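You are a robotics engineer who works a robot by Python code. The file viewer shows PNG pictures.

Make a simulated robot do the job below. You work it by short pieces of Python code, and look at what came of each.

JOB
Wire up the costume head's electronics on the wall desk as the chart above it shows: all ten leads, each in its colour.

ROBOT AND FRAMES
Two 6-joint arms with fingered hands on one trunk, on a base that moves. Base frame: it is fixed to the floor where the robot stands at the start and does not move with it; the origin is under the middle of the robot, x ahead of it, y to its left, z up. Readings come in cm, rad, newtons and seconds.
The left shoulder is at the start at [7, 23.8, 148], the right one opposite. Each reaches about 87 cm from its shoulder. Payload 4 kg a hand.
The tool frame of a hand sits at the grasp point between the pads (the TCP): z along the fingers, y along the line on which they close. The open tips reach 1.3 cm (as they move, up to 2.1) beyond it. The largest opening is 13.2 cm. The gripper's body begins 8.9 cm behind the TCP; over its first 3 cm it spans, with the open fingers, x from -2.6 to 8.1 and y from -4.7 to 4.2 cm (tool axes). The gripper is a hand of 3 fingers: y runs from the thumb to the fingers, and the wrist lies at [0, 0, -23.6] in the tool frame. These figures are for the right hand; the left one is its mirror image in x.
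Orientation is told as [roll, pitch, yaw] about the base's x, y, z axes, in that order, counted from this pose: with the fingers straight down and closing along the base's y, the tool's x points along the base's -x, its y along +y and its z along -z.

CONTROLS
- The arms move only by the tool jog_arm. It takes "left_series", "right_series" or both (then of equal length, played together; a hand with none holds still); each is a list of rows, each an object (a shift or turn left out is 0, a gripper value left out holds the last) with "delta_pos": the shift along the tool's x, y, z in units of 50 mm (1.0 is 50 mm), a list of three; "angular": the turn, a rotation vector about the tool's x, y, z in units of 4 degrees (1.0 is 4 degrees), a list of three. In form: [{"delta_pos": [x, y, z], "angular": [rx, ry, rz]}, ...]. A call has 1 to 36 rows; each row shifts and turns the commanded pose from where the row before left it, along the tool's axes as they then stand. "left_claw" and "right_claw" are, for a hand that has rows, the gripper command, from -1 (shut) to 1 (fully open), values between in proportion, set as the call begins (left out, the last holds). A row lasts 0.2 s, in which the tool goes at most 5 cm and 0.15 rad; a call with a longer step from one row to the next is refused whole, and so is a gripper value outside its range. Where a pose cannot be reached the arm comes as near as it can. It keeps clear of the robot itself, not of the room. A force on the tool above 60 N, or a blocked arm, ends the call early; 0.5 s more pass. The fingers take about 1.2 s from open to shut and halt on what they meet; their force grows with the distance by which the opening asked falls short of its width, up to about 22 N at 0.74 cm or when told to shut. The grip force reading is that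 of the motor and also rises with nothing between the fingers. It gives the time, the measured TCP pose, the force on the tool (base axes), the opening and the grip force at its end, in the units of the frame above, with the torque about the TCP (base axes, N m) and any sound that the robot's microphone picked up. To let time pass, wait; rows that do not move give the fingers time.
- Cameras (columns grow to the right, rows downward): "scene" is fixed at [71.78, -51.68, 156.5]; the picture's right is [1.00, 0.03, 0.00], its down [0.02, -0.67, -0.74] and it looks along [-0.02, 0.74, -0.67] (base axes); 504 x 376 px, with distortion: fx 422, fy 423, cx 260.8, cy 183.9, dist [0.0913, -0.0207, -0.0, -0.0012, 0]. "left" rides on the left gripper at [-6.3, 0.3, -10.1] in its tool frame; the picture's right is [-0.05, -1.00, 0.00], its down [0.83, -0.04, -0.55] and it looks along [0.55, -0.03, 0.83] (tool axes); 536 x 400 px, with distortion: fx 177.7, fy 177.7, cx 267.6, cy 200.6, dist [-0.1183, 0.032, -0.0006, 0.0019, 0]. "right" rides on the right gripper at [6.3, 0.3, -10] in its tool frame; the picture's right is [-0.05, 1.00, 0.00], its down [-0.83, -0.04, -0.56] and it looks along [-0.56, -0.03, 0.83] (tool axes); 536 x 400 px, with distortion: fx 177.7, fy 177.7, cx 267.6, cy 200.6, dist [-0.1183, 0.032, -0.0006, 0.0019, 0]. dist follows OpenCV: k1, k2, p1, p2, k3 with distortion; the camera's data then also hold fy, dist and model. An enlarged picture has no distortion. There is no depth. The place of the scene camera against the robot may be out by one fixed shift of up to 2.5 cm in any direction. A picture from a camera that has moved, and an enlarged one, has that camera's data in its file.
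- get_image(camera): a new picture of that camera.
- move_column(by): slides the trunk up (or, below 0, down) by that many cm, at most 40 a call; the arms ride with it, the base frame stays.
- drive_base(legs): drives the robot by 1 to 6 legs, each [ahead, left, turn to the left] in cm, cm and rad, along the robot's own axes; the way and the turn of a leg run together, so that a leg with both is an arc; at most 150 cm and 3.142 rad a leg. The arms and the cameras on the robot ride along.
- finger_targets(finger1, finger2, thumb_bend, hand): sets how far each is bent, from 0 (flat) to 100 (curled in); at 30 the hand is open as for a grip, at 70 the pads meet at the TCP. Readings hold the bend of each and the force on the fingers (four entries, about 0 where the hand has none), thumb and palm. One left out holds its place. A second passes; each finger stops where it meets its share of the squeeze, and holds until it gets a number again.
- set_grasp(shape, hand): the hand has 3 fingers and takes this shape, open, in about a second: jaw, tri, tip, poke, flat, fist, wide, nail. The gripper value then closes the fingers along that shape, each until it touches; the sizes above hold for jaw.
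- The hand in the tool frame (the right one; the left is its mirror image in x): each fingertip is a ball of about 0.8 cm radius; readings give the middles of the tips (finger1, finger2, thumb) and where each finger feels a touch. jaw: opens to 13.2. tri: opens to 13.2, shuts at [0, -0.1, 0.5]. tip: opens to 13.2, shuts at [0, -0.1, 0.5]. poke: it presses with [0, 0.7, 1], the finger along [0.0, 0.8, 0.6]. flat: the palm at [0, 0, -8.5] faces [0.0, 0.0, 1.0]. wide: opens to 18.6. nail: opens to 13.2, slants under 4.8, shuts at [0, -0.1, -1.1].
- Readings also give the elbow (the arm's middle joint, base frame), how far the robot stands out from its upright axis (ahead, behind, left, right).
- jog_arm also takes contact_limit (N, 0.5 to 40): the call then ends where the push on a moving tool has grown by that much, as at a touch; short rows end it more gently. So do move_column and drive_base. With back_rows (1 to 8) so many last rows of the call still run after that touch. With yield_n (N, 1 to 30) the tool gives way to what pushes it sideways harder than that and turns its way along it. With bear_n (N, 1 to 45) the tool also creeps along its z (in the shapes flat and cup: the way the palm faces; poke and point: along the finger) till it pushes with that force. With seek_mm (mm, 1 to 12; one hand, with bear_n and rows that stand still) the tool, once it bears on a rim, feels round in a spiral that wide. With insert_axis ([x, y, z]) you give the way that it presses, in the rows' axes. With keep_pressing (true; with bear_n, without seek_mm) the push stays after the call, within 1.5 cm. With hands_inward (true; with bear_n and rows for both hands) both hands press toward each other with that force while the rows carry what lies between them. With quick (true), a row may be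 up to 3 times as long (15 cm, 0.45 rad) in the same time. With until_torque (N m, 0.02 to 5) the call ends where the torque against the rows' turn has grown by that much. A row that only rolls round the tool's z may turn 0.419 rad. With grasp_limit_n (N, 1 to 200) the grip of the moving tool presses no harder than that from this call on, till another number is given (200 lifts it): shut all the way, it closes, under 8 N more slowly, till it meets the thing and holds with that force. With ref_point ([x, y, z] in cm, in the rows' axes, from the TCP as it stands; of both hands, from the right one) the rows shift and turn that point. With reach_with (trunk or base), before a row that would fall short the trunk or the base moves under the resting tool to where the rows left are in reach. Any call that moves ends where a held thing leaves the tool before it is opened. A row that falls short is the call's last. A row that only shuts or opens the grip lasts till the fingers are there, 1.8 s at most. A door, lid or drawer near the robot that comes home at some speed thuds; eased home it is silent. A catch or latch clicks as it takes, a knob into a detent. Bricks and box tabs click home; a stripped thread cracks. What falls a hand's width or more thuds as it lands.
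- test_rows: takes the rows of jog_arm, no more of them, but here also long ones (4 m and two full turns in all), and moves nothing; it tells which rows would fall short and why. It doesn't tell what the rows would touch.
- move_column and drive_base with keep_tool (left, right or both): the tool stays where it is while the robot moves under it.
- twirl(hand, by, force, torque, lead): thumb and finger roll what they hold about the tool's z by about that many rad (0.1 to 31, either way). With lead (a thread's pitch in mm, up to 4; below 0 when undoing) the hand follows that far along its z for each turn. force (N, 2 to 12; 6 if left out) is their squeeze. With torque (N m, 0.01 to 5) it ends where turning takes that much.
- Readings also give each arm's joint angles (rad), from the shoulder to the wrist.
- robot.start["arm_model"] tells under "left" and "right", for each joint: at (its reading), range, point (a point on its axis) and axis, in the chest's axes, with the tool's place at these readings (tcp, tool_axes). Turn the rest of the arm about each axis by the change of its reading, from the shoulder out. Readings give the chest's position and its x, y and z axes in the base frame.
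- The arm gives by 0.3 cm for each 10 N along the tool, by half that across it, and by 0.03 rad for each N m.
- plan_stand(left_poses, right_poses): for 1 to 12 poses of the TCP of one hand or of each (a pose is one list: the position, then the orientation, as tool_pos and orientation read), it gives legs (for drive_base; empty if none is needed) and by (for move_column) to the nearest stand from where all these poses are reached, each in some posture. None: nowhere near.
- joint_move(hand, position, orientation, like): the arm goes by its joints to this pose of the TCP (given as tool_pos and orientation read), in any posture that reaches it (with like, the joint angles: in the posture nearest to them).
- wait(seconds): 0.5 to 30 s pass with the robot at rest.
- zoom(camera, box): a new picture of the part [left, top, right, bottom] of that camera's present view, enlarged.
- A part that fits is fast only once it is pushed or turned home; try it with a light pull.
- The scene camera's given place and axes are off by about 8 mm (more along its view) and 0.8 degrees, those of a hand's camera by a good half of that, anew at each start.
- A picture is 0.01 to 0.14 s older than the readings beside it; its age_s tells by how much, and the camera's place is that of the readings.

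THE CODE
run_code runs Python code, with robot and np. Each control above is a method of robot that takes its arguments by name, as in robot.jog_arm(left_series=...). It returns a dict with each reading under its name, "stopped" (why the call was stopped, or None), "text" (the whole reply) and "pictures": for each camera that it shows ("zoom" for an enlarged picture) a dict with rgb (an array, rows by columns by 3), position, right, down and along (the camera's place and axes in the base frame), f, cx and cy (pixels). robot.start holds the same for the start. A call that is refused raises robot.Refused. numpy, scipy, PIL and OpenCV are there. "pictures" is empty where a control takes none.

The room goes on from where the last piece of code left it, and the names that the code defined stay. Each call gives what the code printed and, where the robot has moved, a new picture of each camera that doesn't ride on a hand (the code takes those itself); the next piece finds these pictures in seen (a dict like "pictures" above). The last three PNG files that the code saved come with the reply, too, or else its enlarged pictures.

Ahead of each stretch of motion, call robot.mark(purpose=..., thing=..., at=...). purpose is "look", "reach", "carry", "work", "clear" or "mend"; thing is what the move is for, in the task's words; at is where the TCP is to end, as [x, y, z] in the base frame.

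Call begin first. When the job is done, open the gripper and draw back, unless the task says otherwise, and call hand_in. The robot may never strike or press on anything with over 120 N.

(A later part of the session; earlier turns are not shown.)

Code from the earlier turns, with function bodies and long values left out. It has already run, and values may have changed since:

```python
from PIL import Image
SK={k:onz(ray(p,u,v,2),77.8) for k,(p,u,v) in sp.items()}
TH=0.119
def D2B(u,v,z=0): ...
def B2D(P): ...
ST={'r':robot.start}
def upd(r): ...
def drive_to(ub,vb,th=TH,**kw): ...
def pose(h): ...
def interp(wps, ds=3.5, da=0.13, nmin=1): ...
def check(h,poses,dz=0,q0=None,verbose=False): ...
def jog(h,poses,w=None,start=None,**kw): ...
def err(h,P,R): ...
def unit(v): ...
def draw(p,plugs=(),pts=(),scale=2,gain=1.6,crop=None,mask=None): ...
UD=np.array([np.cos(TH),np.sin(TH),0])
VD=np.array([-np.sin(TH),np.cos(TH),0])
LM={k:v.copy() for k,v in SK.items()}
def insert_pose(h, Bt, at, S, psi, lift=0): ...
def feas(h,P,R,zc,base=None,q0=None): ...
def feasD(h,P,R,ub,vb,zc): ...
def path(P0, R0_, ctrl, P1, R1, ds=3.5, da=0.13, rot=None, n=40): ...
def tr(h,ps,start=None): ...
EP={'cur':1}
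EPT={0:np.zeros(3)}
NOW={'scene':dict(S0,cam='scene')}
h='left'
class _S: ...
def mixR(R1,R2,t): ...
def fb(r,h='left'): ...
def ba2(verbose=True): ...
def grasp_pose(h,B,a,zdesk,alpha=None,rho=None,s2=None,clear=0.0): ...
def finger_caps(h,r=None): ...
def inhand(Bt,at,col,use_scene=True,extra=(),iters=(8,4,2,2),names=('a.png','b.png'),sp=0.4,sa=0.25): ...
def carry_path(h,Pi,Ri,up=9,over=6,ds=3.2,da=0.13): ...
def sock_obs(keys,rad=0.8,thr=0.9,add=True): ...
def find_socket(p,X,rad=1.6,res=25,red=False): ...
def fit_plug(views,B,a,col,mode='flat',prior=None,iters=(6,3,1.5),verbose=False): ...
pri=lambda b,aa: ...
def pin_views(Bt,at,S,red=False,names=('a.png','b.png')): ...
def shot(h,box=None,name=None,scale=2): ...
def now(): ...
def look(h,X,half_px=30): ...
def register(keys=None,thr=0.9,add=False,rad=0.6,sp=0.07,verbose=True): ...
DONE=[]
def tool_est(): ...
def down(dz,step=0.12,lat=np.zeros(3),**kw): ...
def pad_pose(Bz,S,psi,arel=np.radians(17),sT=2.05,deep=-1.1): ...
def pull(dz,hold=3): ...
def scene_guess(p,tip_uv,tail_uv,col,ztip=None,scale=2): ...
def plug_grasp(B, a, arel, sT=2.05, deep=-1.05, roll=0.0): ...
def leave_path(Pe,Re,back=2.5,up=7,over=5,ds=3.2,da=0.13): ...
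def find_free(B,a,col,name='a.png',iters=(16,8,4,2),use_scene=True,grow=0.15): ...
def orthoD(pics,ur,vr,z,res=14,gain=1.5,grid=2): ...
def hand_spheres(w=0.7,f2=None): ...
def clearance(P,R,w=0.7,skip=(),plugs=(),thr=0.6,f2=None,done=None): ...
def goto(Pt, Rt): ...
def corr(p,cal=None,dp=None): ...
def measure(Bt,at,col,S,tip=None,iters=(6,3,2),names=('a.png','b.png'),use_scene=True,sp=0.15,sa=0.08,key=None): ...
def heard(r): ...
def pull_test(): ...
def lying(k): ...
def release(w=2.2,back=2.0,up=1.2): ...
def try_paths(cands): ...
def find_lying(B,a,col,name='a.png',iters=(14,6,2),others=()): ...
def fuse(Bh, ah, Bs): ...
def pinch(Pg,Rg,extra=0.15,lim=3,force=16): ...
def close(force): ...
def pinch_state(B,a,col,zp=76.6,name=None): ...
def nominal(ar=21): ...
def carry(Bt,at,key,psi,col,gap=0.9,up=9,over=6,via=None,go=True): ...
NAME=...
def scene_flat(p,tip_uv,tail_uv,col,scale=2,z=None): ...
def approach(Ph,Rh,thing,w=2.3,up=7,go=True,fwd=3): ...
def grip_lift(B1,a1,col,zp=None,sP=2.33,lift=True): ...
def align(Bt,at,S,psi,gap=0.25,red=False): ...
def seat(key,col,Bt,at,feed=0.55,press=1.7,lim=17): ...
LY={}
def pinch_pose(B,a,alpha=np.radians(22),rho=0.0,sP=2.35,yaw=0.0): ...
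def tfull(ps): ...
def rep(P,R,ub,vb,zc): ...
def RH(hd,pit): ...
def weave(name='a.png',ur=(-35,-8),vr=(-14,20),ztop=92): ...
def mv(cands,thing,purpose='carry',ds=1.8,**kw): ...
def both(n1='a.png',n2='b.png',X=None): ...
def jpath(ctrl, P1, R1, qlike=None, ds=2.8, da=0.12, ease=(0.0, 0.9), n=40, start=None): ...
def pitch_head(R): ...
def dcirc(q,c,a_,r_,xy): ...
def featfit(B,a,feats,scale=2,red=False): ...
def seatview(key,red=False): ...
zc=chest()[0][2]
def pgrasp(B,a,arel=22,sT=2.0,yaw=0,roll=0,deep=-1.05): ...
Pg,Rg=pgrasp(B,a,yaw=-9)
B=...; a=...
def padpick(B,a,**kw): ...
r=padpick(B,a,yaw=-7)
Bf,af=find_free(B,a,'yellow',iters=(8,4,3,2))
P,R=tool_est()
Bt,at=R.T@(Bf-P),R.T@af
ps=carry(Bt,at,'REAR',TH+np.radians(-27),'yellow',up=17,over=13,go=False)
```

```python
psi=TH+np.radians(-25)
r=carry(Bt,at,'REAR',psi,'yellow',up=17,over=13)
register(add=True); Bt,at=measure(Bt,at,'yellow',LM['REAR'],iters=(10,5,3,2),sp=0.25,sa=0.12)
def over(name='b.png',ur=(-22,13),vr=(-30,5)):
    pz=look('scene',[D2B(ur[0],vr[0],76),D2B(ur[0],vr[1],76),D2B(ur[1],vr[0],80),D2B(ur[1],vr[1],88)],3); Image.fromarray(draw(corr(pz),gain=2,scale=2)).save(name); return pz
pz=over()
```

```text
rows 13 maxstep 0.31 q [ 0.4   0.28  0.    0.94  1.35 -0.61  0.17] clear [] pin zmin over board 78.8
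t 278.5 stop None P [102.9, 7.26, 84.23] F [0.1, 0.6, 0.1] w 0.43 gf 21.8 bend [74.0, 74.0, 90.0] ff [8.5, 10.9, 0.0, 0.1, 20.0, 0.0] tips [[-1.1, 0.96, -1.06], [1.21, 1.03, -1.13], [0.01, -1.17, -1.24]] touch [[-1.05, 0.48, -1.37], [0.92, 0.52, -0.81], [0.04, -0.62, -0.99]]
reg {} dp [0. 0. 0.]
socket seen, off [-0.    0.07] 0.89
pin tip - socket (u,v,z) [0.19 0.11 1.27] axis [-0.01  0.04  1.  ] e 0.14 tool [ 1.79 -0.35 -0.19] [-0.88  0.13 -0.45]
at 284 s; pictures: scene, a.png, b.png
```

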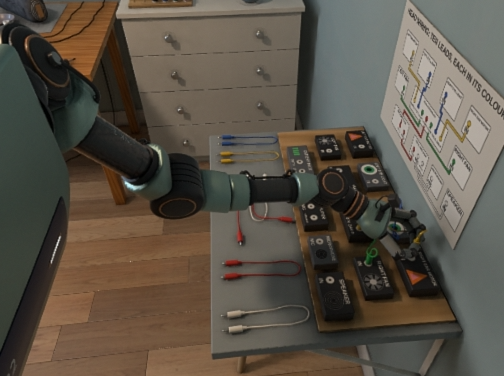

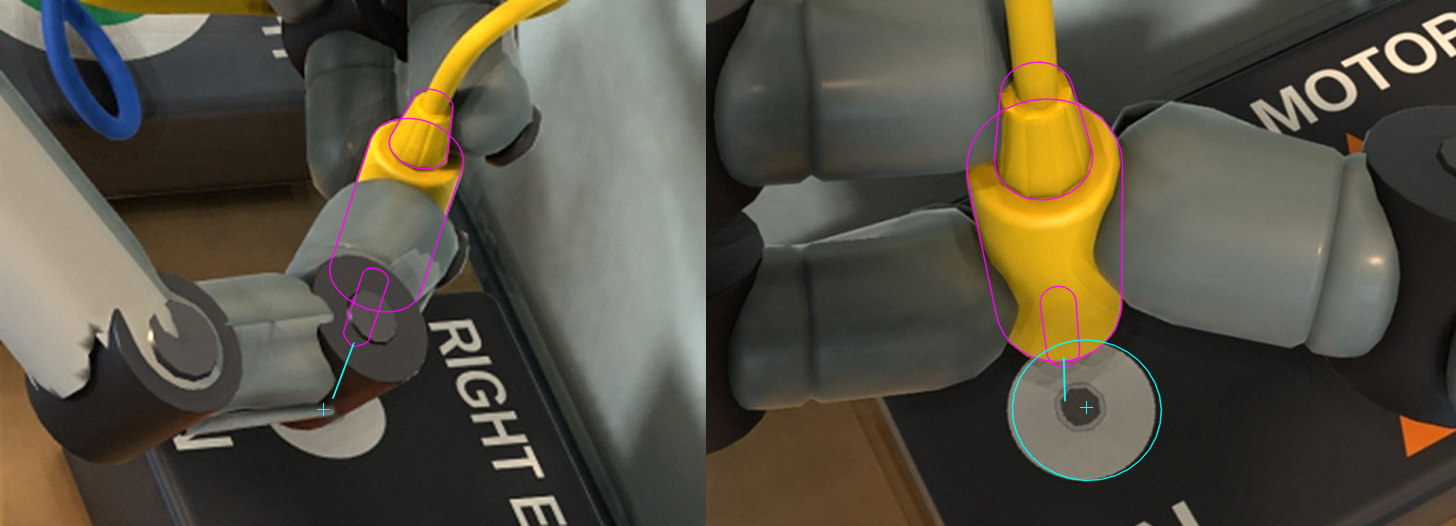

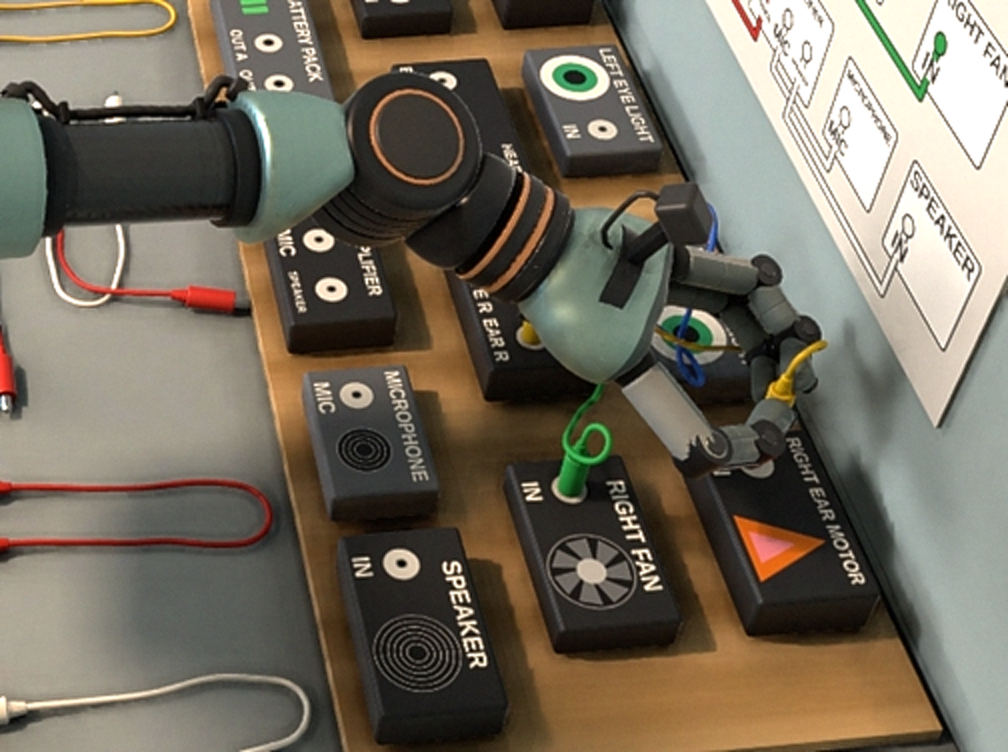

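```python
r=align(Bt,at,NOW['S'],psi,gap=0.3); fb(r)
register(); Bt,at=measure(Bt,at,'yellow',LM['REAR'],iters=(6,3,2))
Image.fromarray(draw(corr(now()),gain=1.5,scale=2)).save('b.png')
```

```text
t 289.2 stop None P [102.65, 7.03, 83.19] F [0.1, 0.5, 0.5] w 0.43 gf 21.6 bend [74.0, 74.0, 90.0] ff [8.5, 10.9, 0.0, 0.0, 19.9, 0.0] tips [[-1.1, 0.96, -1.06], [1.21, 1.03, -1.13], [0.01, -1.17, -1.24]] touch [[-1.04, 0.52, -1.35], [1.02, 0.49, -0.76], [0.11, -0.65, -1.01]]
reg {} dp [0. 0. 0.]
pin tip - socket (u,v,z) [-0.09  0.07  0.23] axis [-0. -0.  1.] e 0.14 tool [ 1.77 -0.34 -0.22] [-0.89  0.13 -0.44]
at 292 s; pictures: scene, a.png, b.png
```

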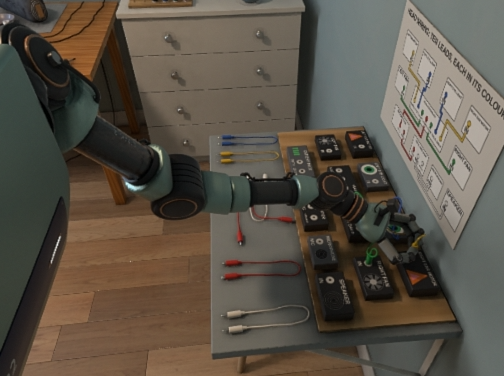

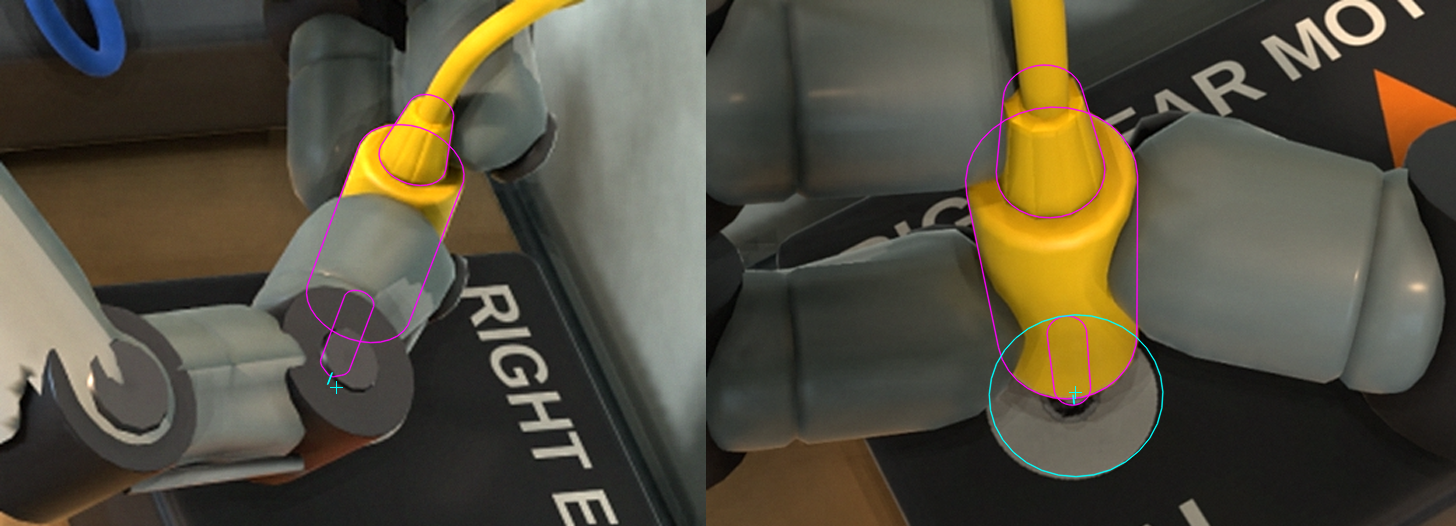

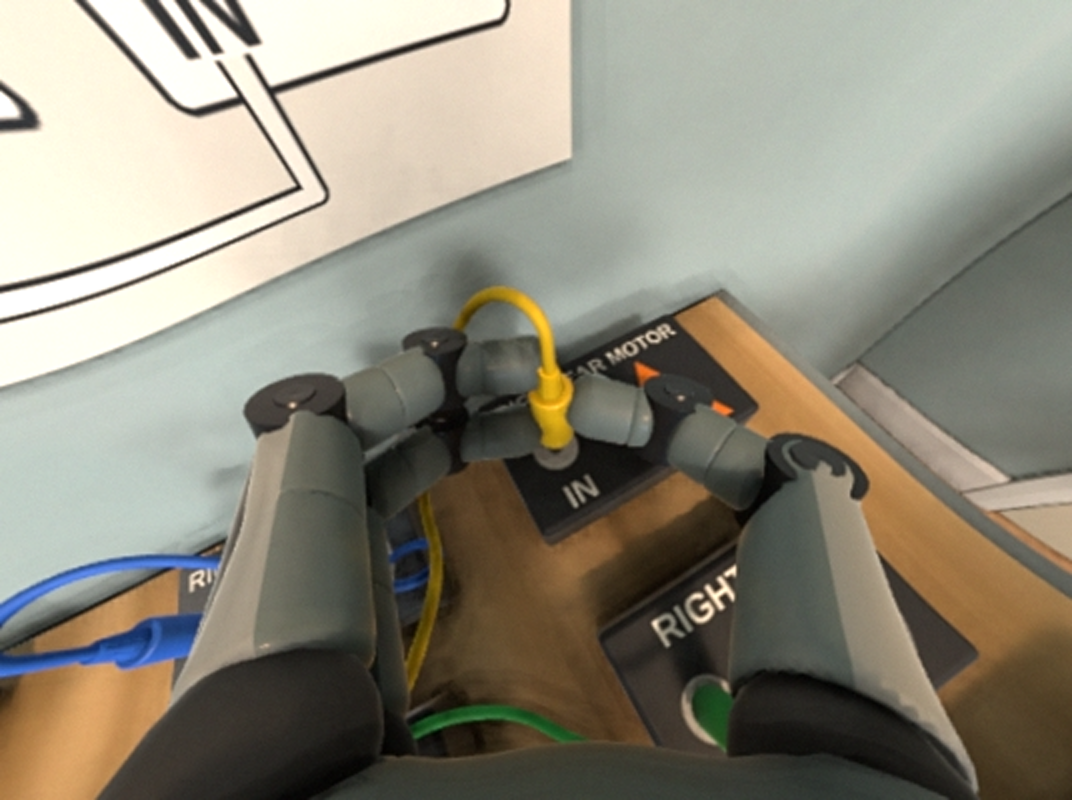

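```python
ok=seat('REAR','yellow',Bt,at); print(ok)
if ok: pull_test(); DONE.append('REAR')
seatview('REAR')
pz=shot('scene',[210,235,320,295]); Image.fromarray(draw(corr(pz),gain=2,scale=2)).save('b.png')
```

```text
feed: depth 0.45 [-0.5, 3.7, 2.4] False []
t 296.5 stop None P [102.79, 6.81, 81.37] F [-0.6, 2.7, 11.2] w 0.44 gf 21.9 bend [74.0, 74.0, 90.0] ff [11.6, 13.8, 0.0, 0.0, 20.6, 0.1] tips [[-1.1, 0.96, -1.06], [1.21, 1.03, -1.13], [0.01, -1.13, -1.27]] touch [[-0.9, 0.56, -1.28], [1.06, 0.59, -0.74], [0.13, -0.57, -0.98]]
  >> ['heard: snap']
depth 1.59
True
pull F -3.1 moved 0.07 []
at 303 s; pictures: scene, a.png, b.png
```

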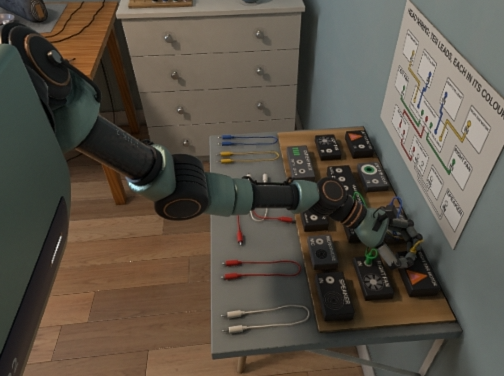

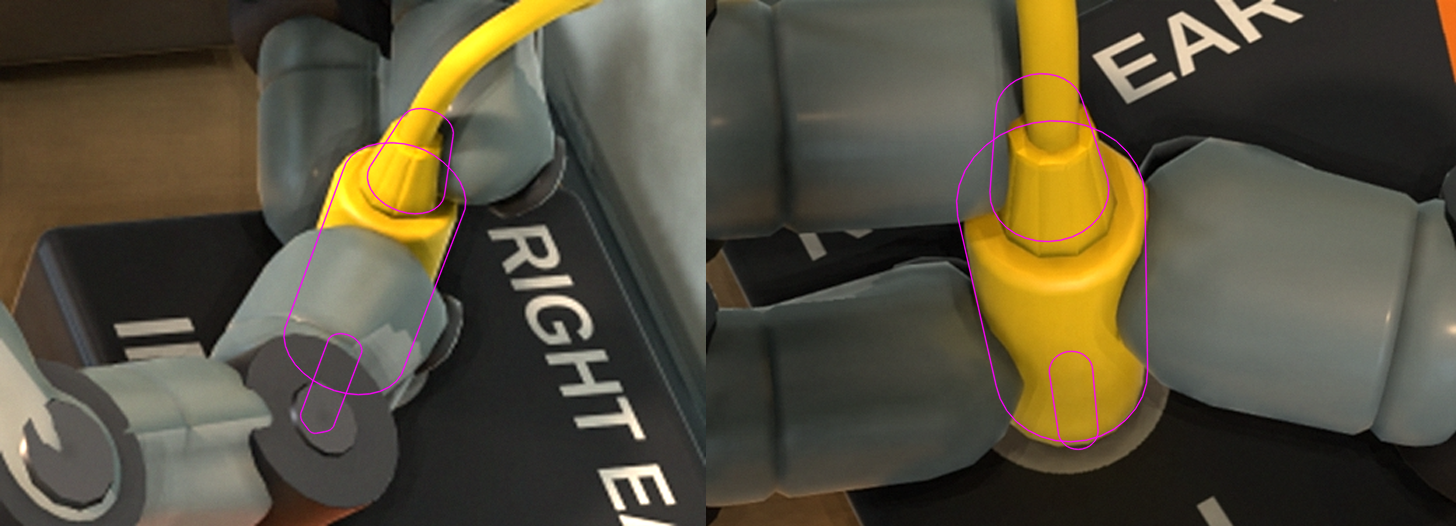

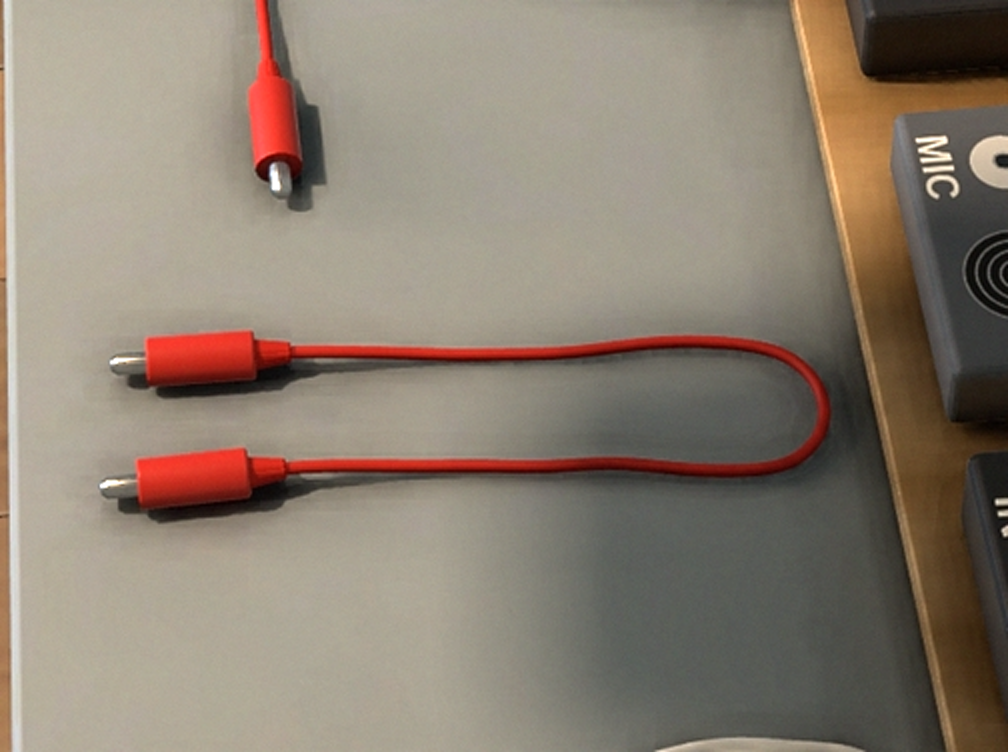

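```python
LY['rR2']=scene_flat(pz,(100,489),(287,467),'red'); LY['rR1']=scene_flat(pz,(110,364),(291,351),'red')
B,a=LY['rR2']; Bo,ao=LY['rR1']
Pg,Rg,Btp,atp=pinch_pose(B,a,rho=np.radians(9),yaw=np.radians(-6)); print(clearance(Pg,Rg,2.3,plugs=[('o',(Bo,ao))]))
release(w=2.3,back=2.4,up=1.6)
robot.mark(purpose='reach',thing='red lead, right plug',at=Pg.tolist())
r=upd(robot.move_column(by=6.5)); fb(r)
pz=over(ur=(-15,13))
r=approach(Pg+[0,0,2.8],Rg,'red lead, right plug',up=3,fwd=10,go=False)
```

```text
scene [-32.28 -18.69  76.6 ] heading 1.5 len 4.57 (4.57) e 0.13
scene [-31.93 -15.05  76.6 ] heading -1.3 len 4.53 (4.57) e 0.12
{'desk': 0.43, 'po': 0.13}
release None [0.6, -0.8, 0.1] [0.0, 0.0, 0.1, 0.0, 0.1, 0.0] []
t 309.0 stop None P [100.46, 7.71, 89.78] F [1.3, -0.8, -0.3] w 2.36 gf 0.1 bend [69.0, 68.0, 53.0] ff [0.0, 0.0, 0.1, 0.0, 0.0, 0.0] tips [[-1.18, 2.01, -1.06], [1.21, 1.92, -1.15], [0.01, -2.09, -1.06]] touch None
rows 14 maxstep 0.28 clear []
at 311 s; pictures: scene, b.png
```

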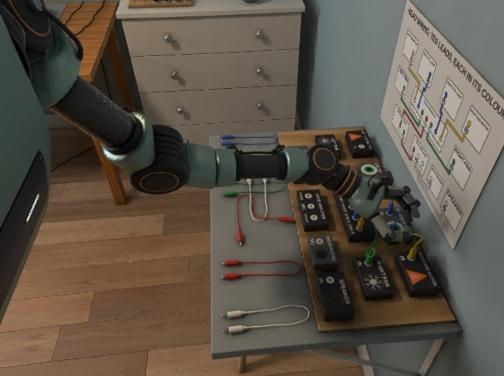

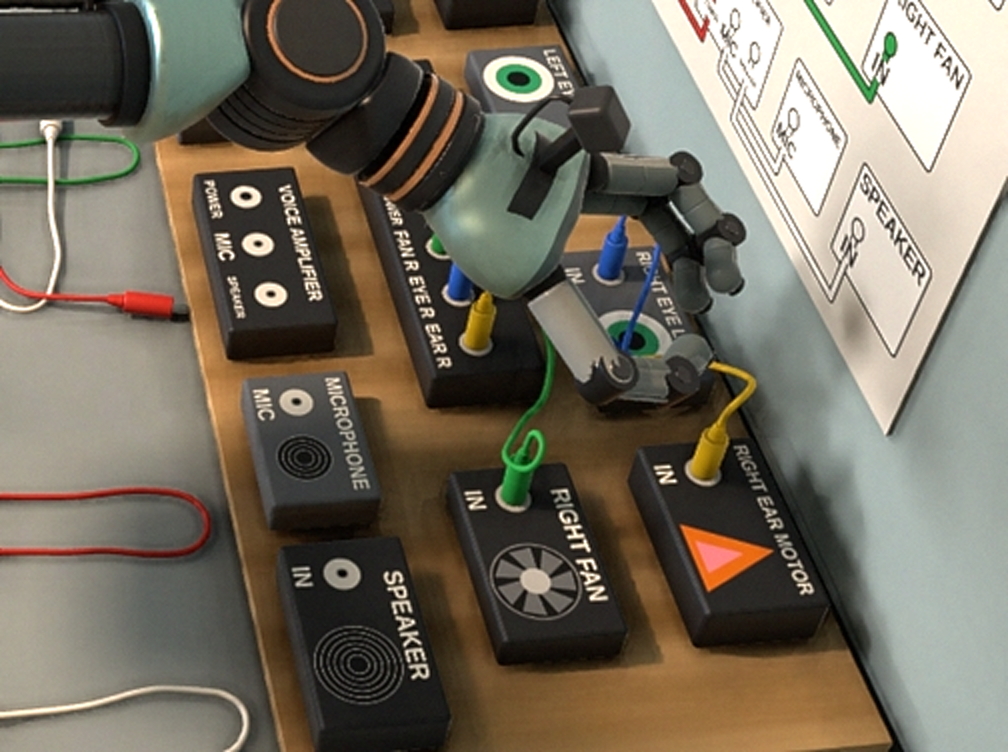

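```python
r=approach(Pg+[0,0,2.8],Rg,'red lead, right plug',up=6,fwd=12)
if r is not None:
    (B1,a1),(Bo1,ao1)=find_lying(B,a,'red',others=[('red',(Bo,ao))],iters=(10,5,2))
pz=over(ur=(-15,13))
```

```text
rows 14 maxstep 0.27 clear []
t 318.6 stop None P [62.42, 3.8, 79.6] F [-0.7, 0.4, 0.8] w 2.36 gf 0.2 bend [69.0, 68.0, 53.0] ff [0.0, 0.1, 0.0, 0.1, 0.0, 0.0] tips [[-1.18, 2.01, -1.06], [1.21, 1.92, -1.15], [0.05, -1.95, -1.11]] touch None
red [-32.24 -18.74  76.6 ] moved [ 0.04 -0.05] heading 1.6 e 0.20
red [-31.91 -15.09  76.6 ] moved [ 0.01 -0.04] heading -1.2 e 0.15
at 322 s; pictures: scene, a.png, b.png
```

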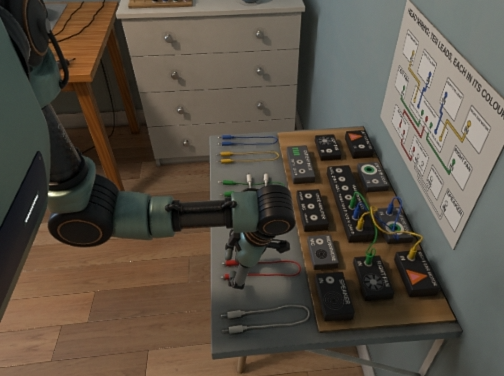

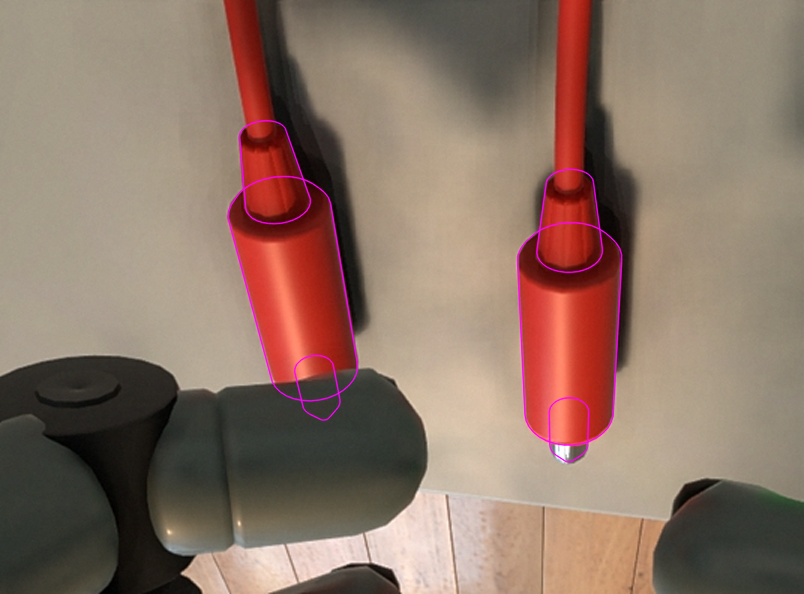

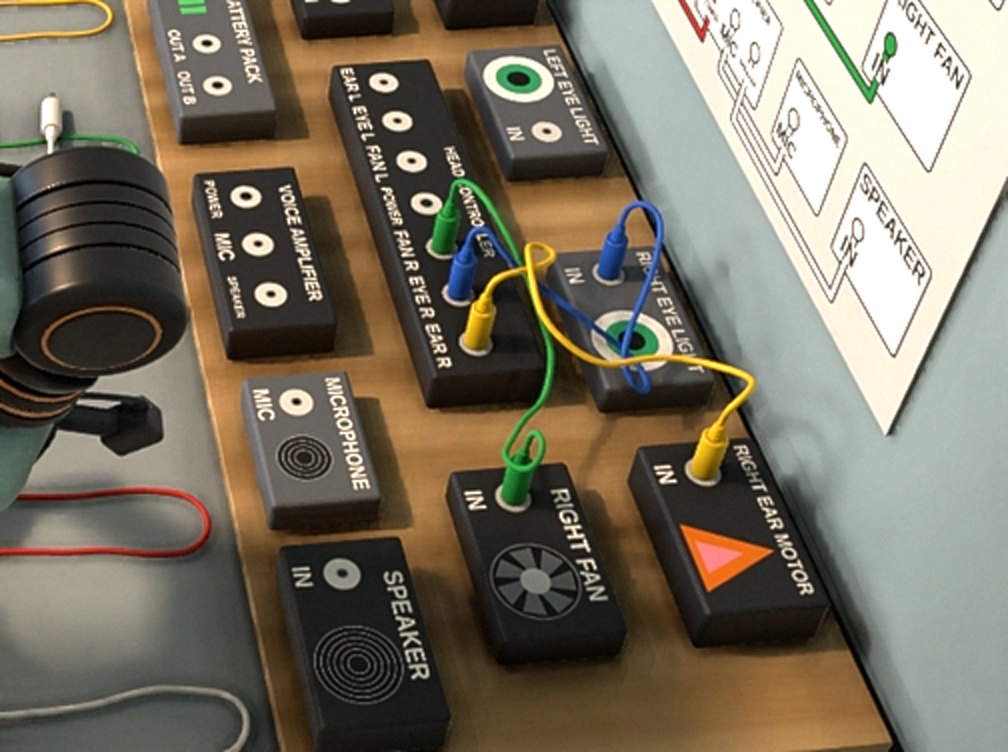

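```python
Bm=(B1+B)/2
Pg,Rg,Btp,atp=pinch_pose(Bm,a1,rho=np.radians(9.5),yaw=np.radians(-7))
r=pinch(Pg,Rg,extra=0.5,lim=2.5)
B_,a_,s_,l_=pinch_state(Bm,a1,'red',name='b.png')
if abs(s_-2.35)<0.3 and abs(l_)<0.35:
    r=grip_lift(Bm,a1,'red')
    Bt,at=nominal(21); P,R=tool_est(); Bf,af=find_free(P+R@Bt,R@at,'red',iters=(10,5,3,2)); P,R=tool_est(); print(R.T@(Bf-P),R.T@af)
```

```text
t 329.9 stop stopped in row 14 (left hand): the force on the tool changed by as much as was asked; the commanded pose now lies on the row's line, as far along as the tool got P [62.48, 3.9, 76.29] F [-0.4, 0.6, 0.8] w 2.38 gf 0.0 bend [69.0, 68.0, 52.0] ff [0.1, 0.1, 0.0, 0.0, 0.6, 0.0] tips [[-1.18, 2.01, -1.06], [1.21, 1.92, -1.15], [0.04, -2.1, -1.18]] touch [None, None, [-0.47, -2.25, -0.37]]
  >> ["stopped in row 14 (left hand): the force on the tool changed by as much as was asked; the commanded pose now lies on the row's line, as far along as the tool got"]
pose err [-0.06 -0.01 -0.31]
red [-32.23 -18.75  76.6 ] moved [ 0.02 -0.03] heading 1.5 e 0.23
pinch at s 2.23 lat 0.15 dz -0.33
red [-32.22 -18.75  76.6 ] moved [ 0.04 -0.04] heading 1.5 e 0.24
pinch at s 2.22 lat 0.15 dz -0.33
t 335.4 stop None P [62.56, 3.73, 76.22] F [0.18, 0.21, 0.76] w 0.49 gf 9.4 bend [73.0, 74.0, 58.0] ff [4.4, 6.3, 0.0, 0.0, 9.7, 0.1] tips [[-1.14, 0.97, -1.09], [1.16, 1.02, -1.1], [0.03, -1.29, -1.19]] touch [[-0.66, 0.51, -0.51], [0.77, 0.55, -0.3], [0.31, -0.7, -0.43]]
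t 336.9 stop None P [62.56, 3.7, 78.9] F [-0.1, -0.1, -0.4] w 0.48 gf 9.6 bend [73.0, 74.0, 58.0] ff [3.9, 4.8, 0.0, 0.0, 8.4, 0.0] tips [[-1.14, 0.97, -1.09], [1.16, 1.02, -1.1], [0.03, -1.29, -1.19]] touch [[-0.72, 0.5, -0.47], [0.67, 0.46, -0.28], [0.47, -0.69, -0.34]]
plug [-32.23 -18.84  79.18] heading -3.4 tilt 0.2 tip z 79.18 e 0.25
[ 1.68 -0.22  0.27] [-0.93  0.03 -0.37]
at 339 s; pictures: scene, b.png, a.png
```

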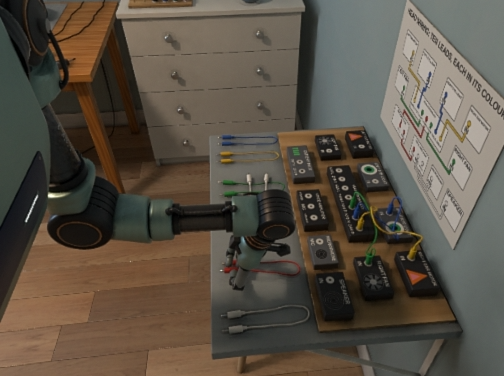

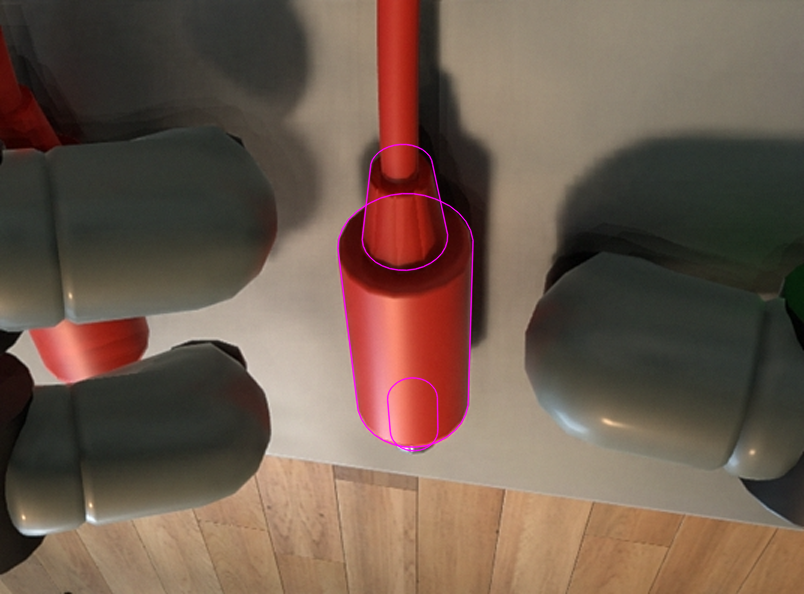

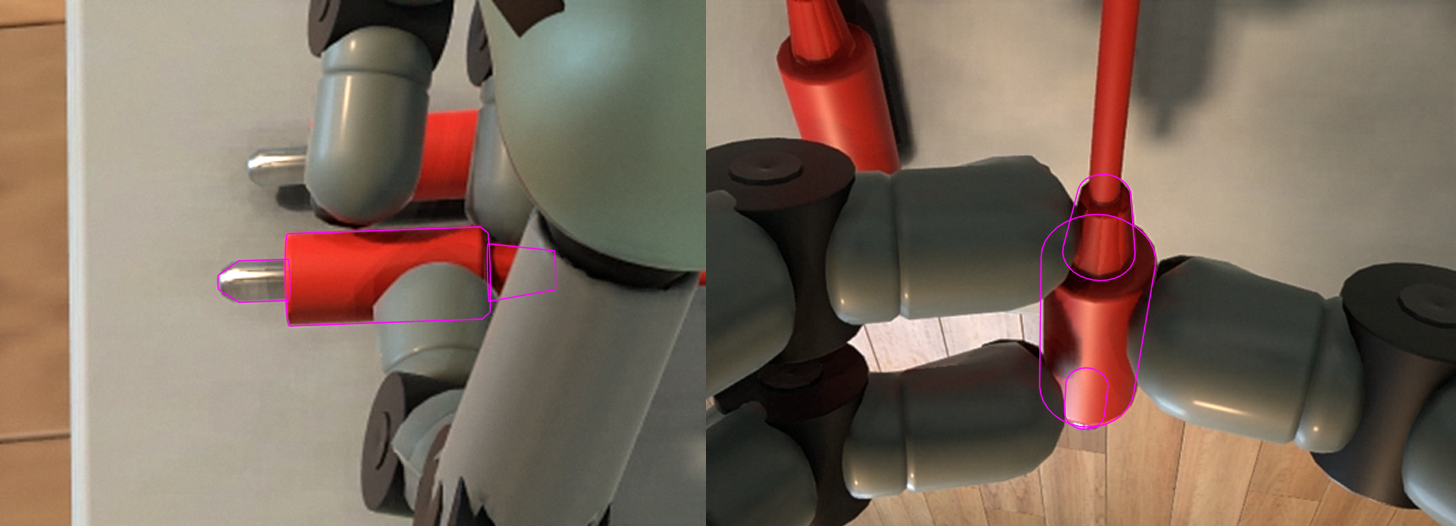

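```python
Bt,at=R.T@(Bf-P),R.T@af; Bn,an=nominal(21)
tg={'POW':insert_pose(h,Bn,an,LM['POW'],TH+np.radians(-22)),'FANL':insert_pose(h,Bn,an,LM['FANL'],TH+np.radians(-22)),'EYEL':insert_pose(h,Bn,an,LM['EYEL'],TH+np.radians(-22)),'EARL':insert_pose(h,Bn,an,LM['EARL'],TH+np.radians(-22)),
'LFAN':insert_pose(h,Bn,an,LM['LFAN'],TH),'LEYE':insert_pose(h,Bn,an,LM['LEYE'],TH+np.radians(-45)),'LEAR':insert_pose(h,Bn,an,LM['LEAR'],TH+np.radians(-22)),'LEAR+':insert_pose(h,Bn,an,LM['LEAR'],TH+np.radians(22)),
'g1':pinch_pose(*lying('gC1'),rho=np.radians(-3),alpha=np.radians(24))[:2],'bL2':pinch_pose(*lying('bL2'),rho=np.radians(9),yaw=np.radians(-6))[:2],'yL2':pinch_pose(*lying('yL2'),rho=np.radians(9),yaw=np.radians(-6))[:2]}
for vb in (-22,-16,-10):
  for zc in (136,131):
    print('vb',vb,'zc',zc,{k:(round(s[0][1],2),round(s[0][5],2),round(s[1],1),round(s[2],2)) for k,s in ((k,[np.array(x).tolist() for x in feasD(h,P_,R_,-60.7,vb,zc)]) for k,(P_,R_) in tg.items())})
for ps_ in (0,-20,-30,-40,-50,-60): print(ps_,clearance(*insert_pose(h,Bn,an,LM['LEYE'],TH+np.radians(ps_)),2.3,done=DONE+['POW','FANL','EYEL','LFAN']),'| first:',clearance(*insert_pose(h,Bn,an,LM['LEYE'],TH+np.radians(ps_)),2.3,done=DONE+['POW','FANL','LFAN']),'| early:',clearance(*insert_pose(h,Bn,an,LM['LEYE'],TH+np.radians(ps_)),2.3,done=DONE+['POW']))
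```

```text
vb -22 zc 136 {'POW': (0.13, -0.42, 0.0, 0.54), 'FANL': (0.2, -0.46, 0.0, 0.6), 'EYEL': (0.27, -0.5, 0.0, 0.67), 'EARL': (0.33, -0.55, 0.0, 0.73), 'LFAN': (0.36, -0.23, 0.0, 0.44), 'LEYE': (0.26, -0.87, 3.9, 0.15), 'LEAR': (0.38, -0.7, 3.1, 0.15), 'LEAR+': (0.17, 0.29, 0.0, 0.42), 'g1': (0.3, -1.85, 0.0, 0.16), 'bL2': (0.55, -1.63, 0.0, 0.38), 'yL2': (0.4, -1.75, 0.0, 0.26)}
vb -22 zc 131 {'POW': (0.16, -0.43, 0.0, 0.56), 'FANL': (0.24, -0.45, 0.0, 0.64), 'EYEL': (0.31, -0.47, 0.0, 0.71), 'EARL': (0.38, -0.5, 0.0, 0.78), 'LFAN': (0.42, -0.14, 0.0, 0.82), 'LEYE': (0.29, -0.97, 1.5, 0.15), 'LEAR': (0.42, -0.79, 0.6, 0.15), 'LEAR+': (0.19, -0.25, 0.0, 0.05), 'g1': (0.35, -1.99, 0.0, 0.02), 'bL2': (0.64, -1.75, 0.0, 0.25), 'yL2': (0.48, -1.89, 0.0, 0.12)}
vb -16 zc 136 {'POW': (0.01, -0.36, 0.0, 0.41), 'FANL': (0.08, -0.39, 0.0, 0.49), 'EYEL': (0.15, -0.43, 0.0, 0.56), 'EARL': (0.22, -0.47, 0.0, 0.62), 'LFAN': (0.25, -0.13, 0.0, 0.55), 'LEYE': (0.18, -0.82, 2.9, 0.15), 'LEAR': (0.31, -0.69, 1.5, 0.15), 'LEAR+': (0.07, 0.33, 0.0, 0.47), 'g1': (0.15, -1.89, 0.0, 0.12), 'bL2': (0.44, -1.71, 0.0, 0.3), 'yL2': (0.26, -1.81, 0.0, 0.2)}
vb -16 zc 131 {'POW': (0.01, -0.41, 0.0, 0.42), 'FANL': (0.1, -0.42, 0.0, 0.5), 'EYEL': (0.18, -0.44, 0.0, 0.58), 'EARL': (0.26, -0.45, 0.0, 0.66), 'LFAN': (0.3, -0.12, 0.0, 0.7), 'LEYE': (0.21, -0.92, 0.4, 0.15), 'LEAR': (0.35, -0.65, 0.0, 0.57), 'LEAR+': (0.08, -0.33, 0.0, 0.07), 'g1': (0.19, -2.01, 0.6, 0.0), 'bL2': (0.52, -1.85, 0.0, 0.16), 'yL2': (0.31, -1.96, 0.0, 0.05)}
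vb -10 zc 136 {'POW': (-0.11, -0.31, 0.0, 0.29), 'FANL': (-0.04, -0.34, 0.0, 0.36), 'EYEL': (0.03, -0.37, 0.0, 0.43), 'EARL': (0.1, -0.4, 0.0, 0.51), 'LFAN': (0.13, -0.06, 0.0, 0.53), 'LEYE': (0.1, -0.76, 2.2, 0.15), 'LEAR': (0.23, -0.66, 0.3, 0.15), 'LEAR+': (-0.03, 0.4, 0.0, 0.37), 'g1': (-0.01, -1.9, 0.0, 0.11), 'bL2': (0.3, -1.78, 0.0, 0.23), 'yL2': (0.1, -1.84, 0.0, 0.16)}
vb -10 zc 131 {'POW': (-0.13, -0.38, 0.0, 0.27), 'FANL': (-0.05, -0.4, 0.0, 0.36), 'EYEL': (0.04, -0.41, 0.0, 0.44), 'EARL': (0.12, -0.43, 0.0, 0.52), 'LFAN': (0.16, -0.15, 0.0, 0.56), 'LEYE': (0.12, -0.83, 0.0, 0.39), 'LEAR': (0.27, -0.54, 0.0, 0.67), 'LEAR+': (-0.04, -0.39, 0.0, 0.03), 'g1': (-0.01, -2.01, 1.1, 0.0), 'bL2': (0.36, -1.93, 0.0, 0.08), 'yL2': (0.12, -2.0, 0.0, 0.01)}
0 {'LEYE': 0.17, 'pFANL': -1.27, 'pEYEL': -1.23} | first: {'LEYE': 0.17, 'pFANL': -1.27} | early: {'LEYE': 0.17}
-20 {'LEYE': 0.17, 'pFANL': 0.33, 'pEYEL': -1.27} | first: {'LEYE': 0.17, 'pFANL': 0.33} | early: {'LEYE': 0.17}
-30 {'LEYE': 0.17, 'pFANL': 0.57, 'pEYEL': -0.47} | first: {'LEYE': 0.17, 'pFANL': 0.57} | early: {'LEYE': 0.17}
-40 {'LEYE': 0.17, 'pEYEL': 0.06} | first: {'LEYE': 0.17} | early: {'LEYE': 0.17}
-50 {'LEYE': 0.17, 'pEYEL': 0.31} | first: {'LEYE': 0.17} | early: {'LEYE': 0.17}
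-60 {'LEYE': 0.17, 'pEYEL': 0.37} | first: {'LEYE': 0.17} | early: {'LEYE': 0.17}
at 339 s; pictures: none, as the robot has not moved
```

```python
psi=TH+np.radians(-23); Pi,Ri=insert_pose(h,Bt,at,LM['POW'],psi,lift=0.95+1.0)
Pm=D2B(-4.5,0,89); Rm=mixR(pose(h)[1],Ri,0.92); P,R=pose(h)
ps=try_paths([path(P,R,[P+[0,0,9]+UD*du+VD*dv,Pm+[0,0,2]-UD*7-VD*4],Pm,Rm,ds=3.0,rot=[(0.1,mixR(R,Rm,0.1))]) for du,dv in ((2,1),(5,3))])
print(len(ps),check(h,ps),[(i,c) for i,c in enumerate([clearance(p_,r_,0.7,thr=1.0) for p_,r_ in ps]) if c])
print([ (vb,np.round(feasD(h,Pm,Rm,-60.7,vb,136.5)[0][[1,4,5,6]],2).tolist()) for vb in (-49,-40,-30,-22,-16)])
robot.mark(purpose='carry',thing='red lead, plug to '+NAME['POW'],at=(Pi-[0,0,2]).tolist())
r=jog(h,ps); fb(r)
pz=over(ur=(-35,5),vr=(-22,14))
```

```text
13 (np.float64(0.0), np.float64(0.13), np.float64(0.4), array([ 0.03,  0.73,  0.  ,  1.06,  1.97, -0.67,  0.06])) []
[(-49, [0.73, 1.96, -0.66, 0.07]), (-40, [0.62, 1.61, -0.52, 0.39]), (-30, [0.41, 1.11, -0.52, 0.73]), (-22, [0.18, 0.79, -0.57, 0.84]), (-16, [-0.0, 0.61, -0.59, 0.83])]
t 347.2 stop None P [86.21, 25.53, 88.71] F [0.3, -0.1, -0.4] w 0.41 gf 10.6 bend [74.0, 73.0, 88.0] ff [4.0, 4.6, 0.0, 0.1, 8.4, 0.1] tips [[-1.14, 0.97, -1.09], [1.13, 0.99, -0.98], [0.07, -1.22, -1.23]] touch [[-0.79, 0.4, -0.54], [0.61, 0.54, -0.34], [0.08, -0.68, -0.5]]
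at 348 s; pictures: scene, b.png
```

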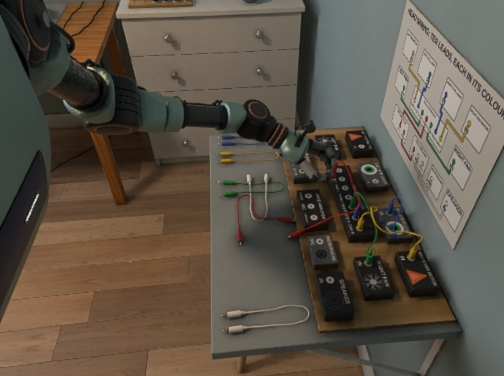

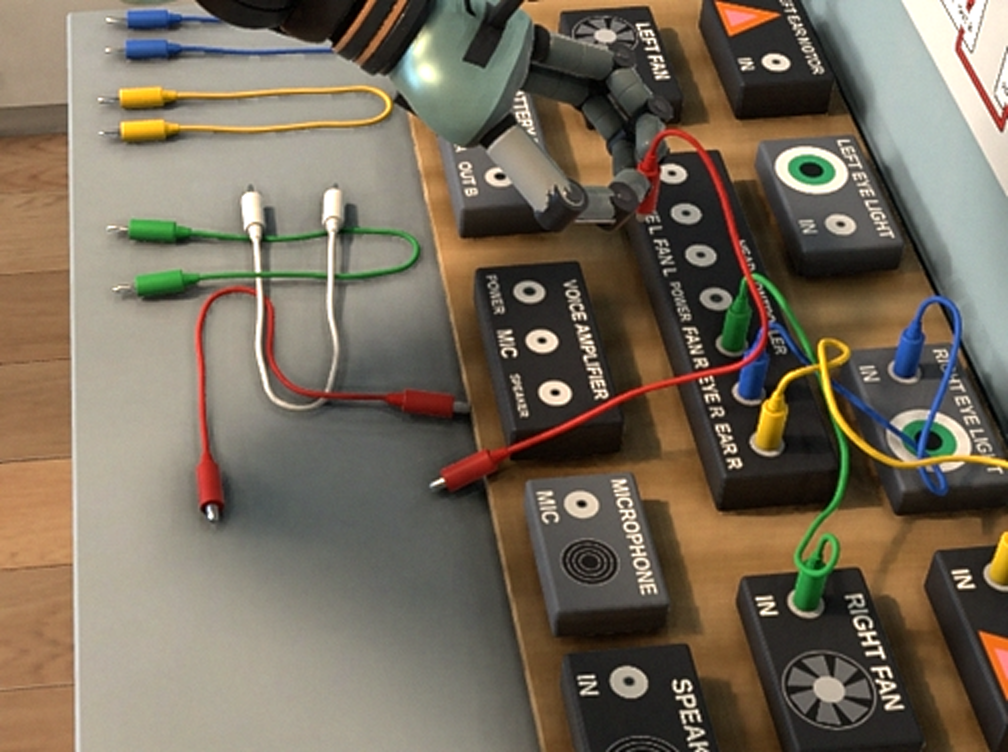

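```python
r=drive_to(-61.0,-16,keep_tool='left'); fb(r)
x,y,hd=ST['r']['robot x, y, heading']; print(B2D(np.array([x,y,0])),hd,B2D(pose(h)[0]),ST['r']['left_joint angles'])
EPT[EP['cur']]=np.zeros(3); EP['cur']+=1
dp=register(add=True,rad=0.9,sp=0.5)
Image.fromarray(draw(corr(now()),pts=[LM[k] for k in SK],gain=1.5,scale=2)).save('b.png')
```

```text
t 359.4 stop None P [86.2, 25.03, 88.75] F [0.5, -0.3, 0.6] w 0.0 gf 6.7 bend [73.0, 77.0, 87.0] ff [5.7, 0.0, 0.1, 0.1, 5.1, 0.1] tips [[-1.21, 0.99, -0.92], [1.22, 0.43, -1.17], [-0.03, -1.12, -1.07]] touch [[-0.69, 0.55, -0.32], None, [-0.3, -0.48, -0.44]]
[-61.36 -15.87   0.  ] 0.118 [-4.48 -0.38 88.75] [-0.122, 0.0, 0.0, 1.651, 0.62, -0.586, 0.822]
reg {'AMPP': [-0.08, 0.01], 'AMPM': [-0.08, 0.02], 'AMPS': [-0.08, 0.04], 'LFAN': [-0.09, 0.02], 'LEAR': [-0.06, 0.01], 'LEYE': [-0.11, 0.01], 'SPK': [-0.09, -0.0]} dp [ 0.08 -0.02  0.  ]
at 368 s; pictures: scene, b.png
```

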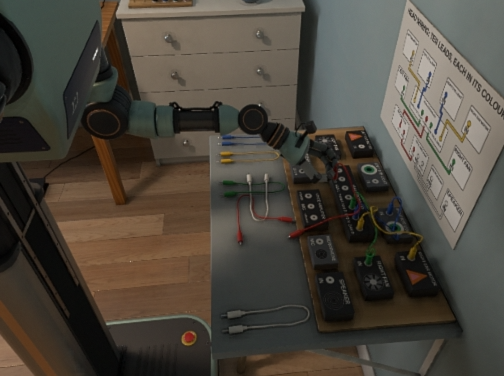

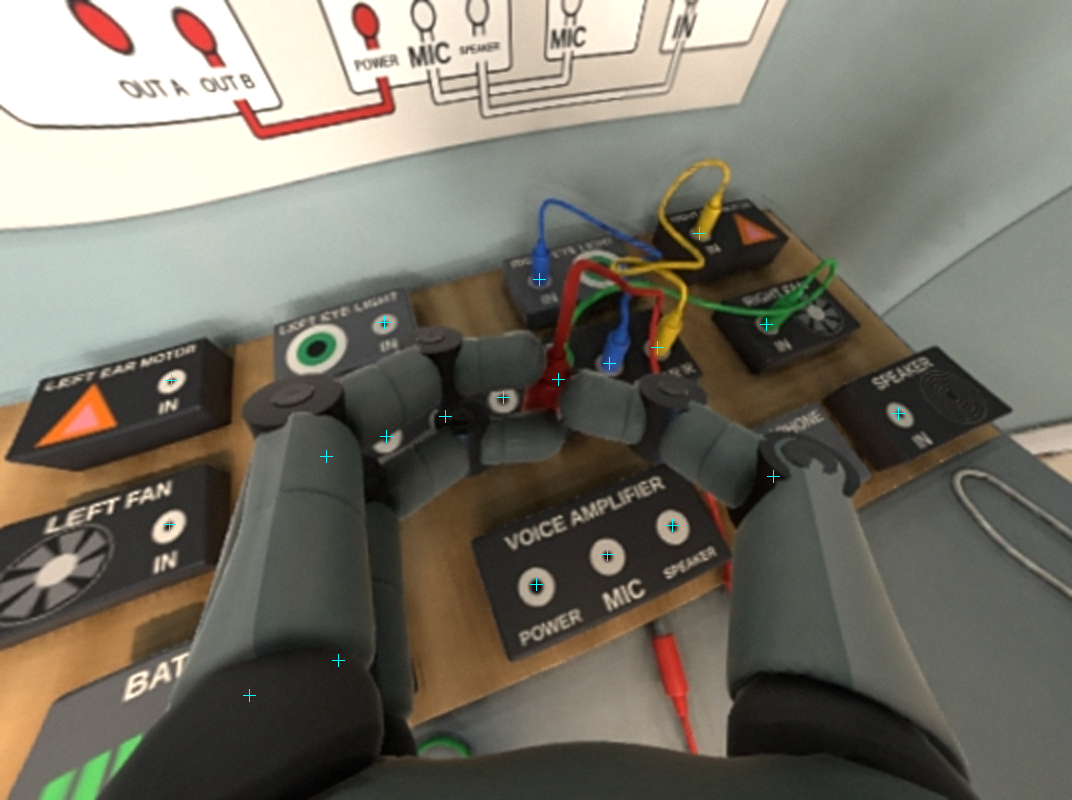

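```python
Bt,at=np.array([1.62,0.35,0.65]),unit(np.array([-0.87,-0.12,-0.46]))
Pi,Ri=insert_pose(h,Bt,at,LM['POW'],psi,lift=0.95+1.1); P,R=pose(h); Pc,Rc=goto(Pi,Ri)
ps=path(P,R,[Pc+[0,0,3.5]-UD*0.5],Pc,Rc,ds=1.6); t=tr(h,ps); print(t,[clearance(p_,r_,0.7,thr=0.6) for p_,r_ in ps],clearance(*insert_pose(h,Bt,at,LM['POW'],psi),0.7))
if 'short' not in t:
    r=jog(h,ps); fb(r)
    register(add=True,sp=0.2); Bt,at=measure(Bt,at,'red',LM['POW'],iters=(12,6,3,2),sp=0.3,sa=0.15)
```

```text
every row is in reach [{}, {}, {}, {}, {}] {'ctl': 0.08}
t 374.5 stop None P [90.79, 25.82, 83.59] F [-0.1, 0.0, -0.3] w 0.0 gf 6.4 bend [73.0, 77.0, 87.0] ff [6.5, 0.0, 0.0, 0.0, 5.8, 0.0] tips [[-1.31, 1.07, -0.99], [1.22, 0.43, -1.17], [-0.03, -1.12, -1.07]] touch [[-0.69, 0.51, -0.27], None, [-0.34, -0.57, -0.53]]
reg {'AMPM': [0.02, 0.05], 'LEYE': [0.05, 0.08], 'SPK': [0.02, -0.09]} dp [-0.03 -0.06 -0.05]
pin tip - socket (u,v,z) [ 0.07 -0.27  1.01] axis [-0.03  0.04  1.  ] e 0.12 tool [1.56 0.17 0.75] [-0.86 -0.09 -0.51]
at 382 s; pictures: scene, a.png
```

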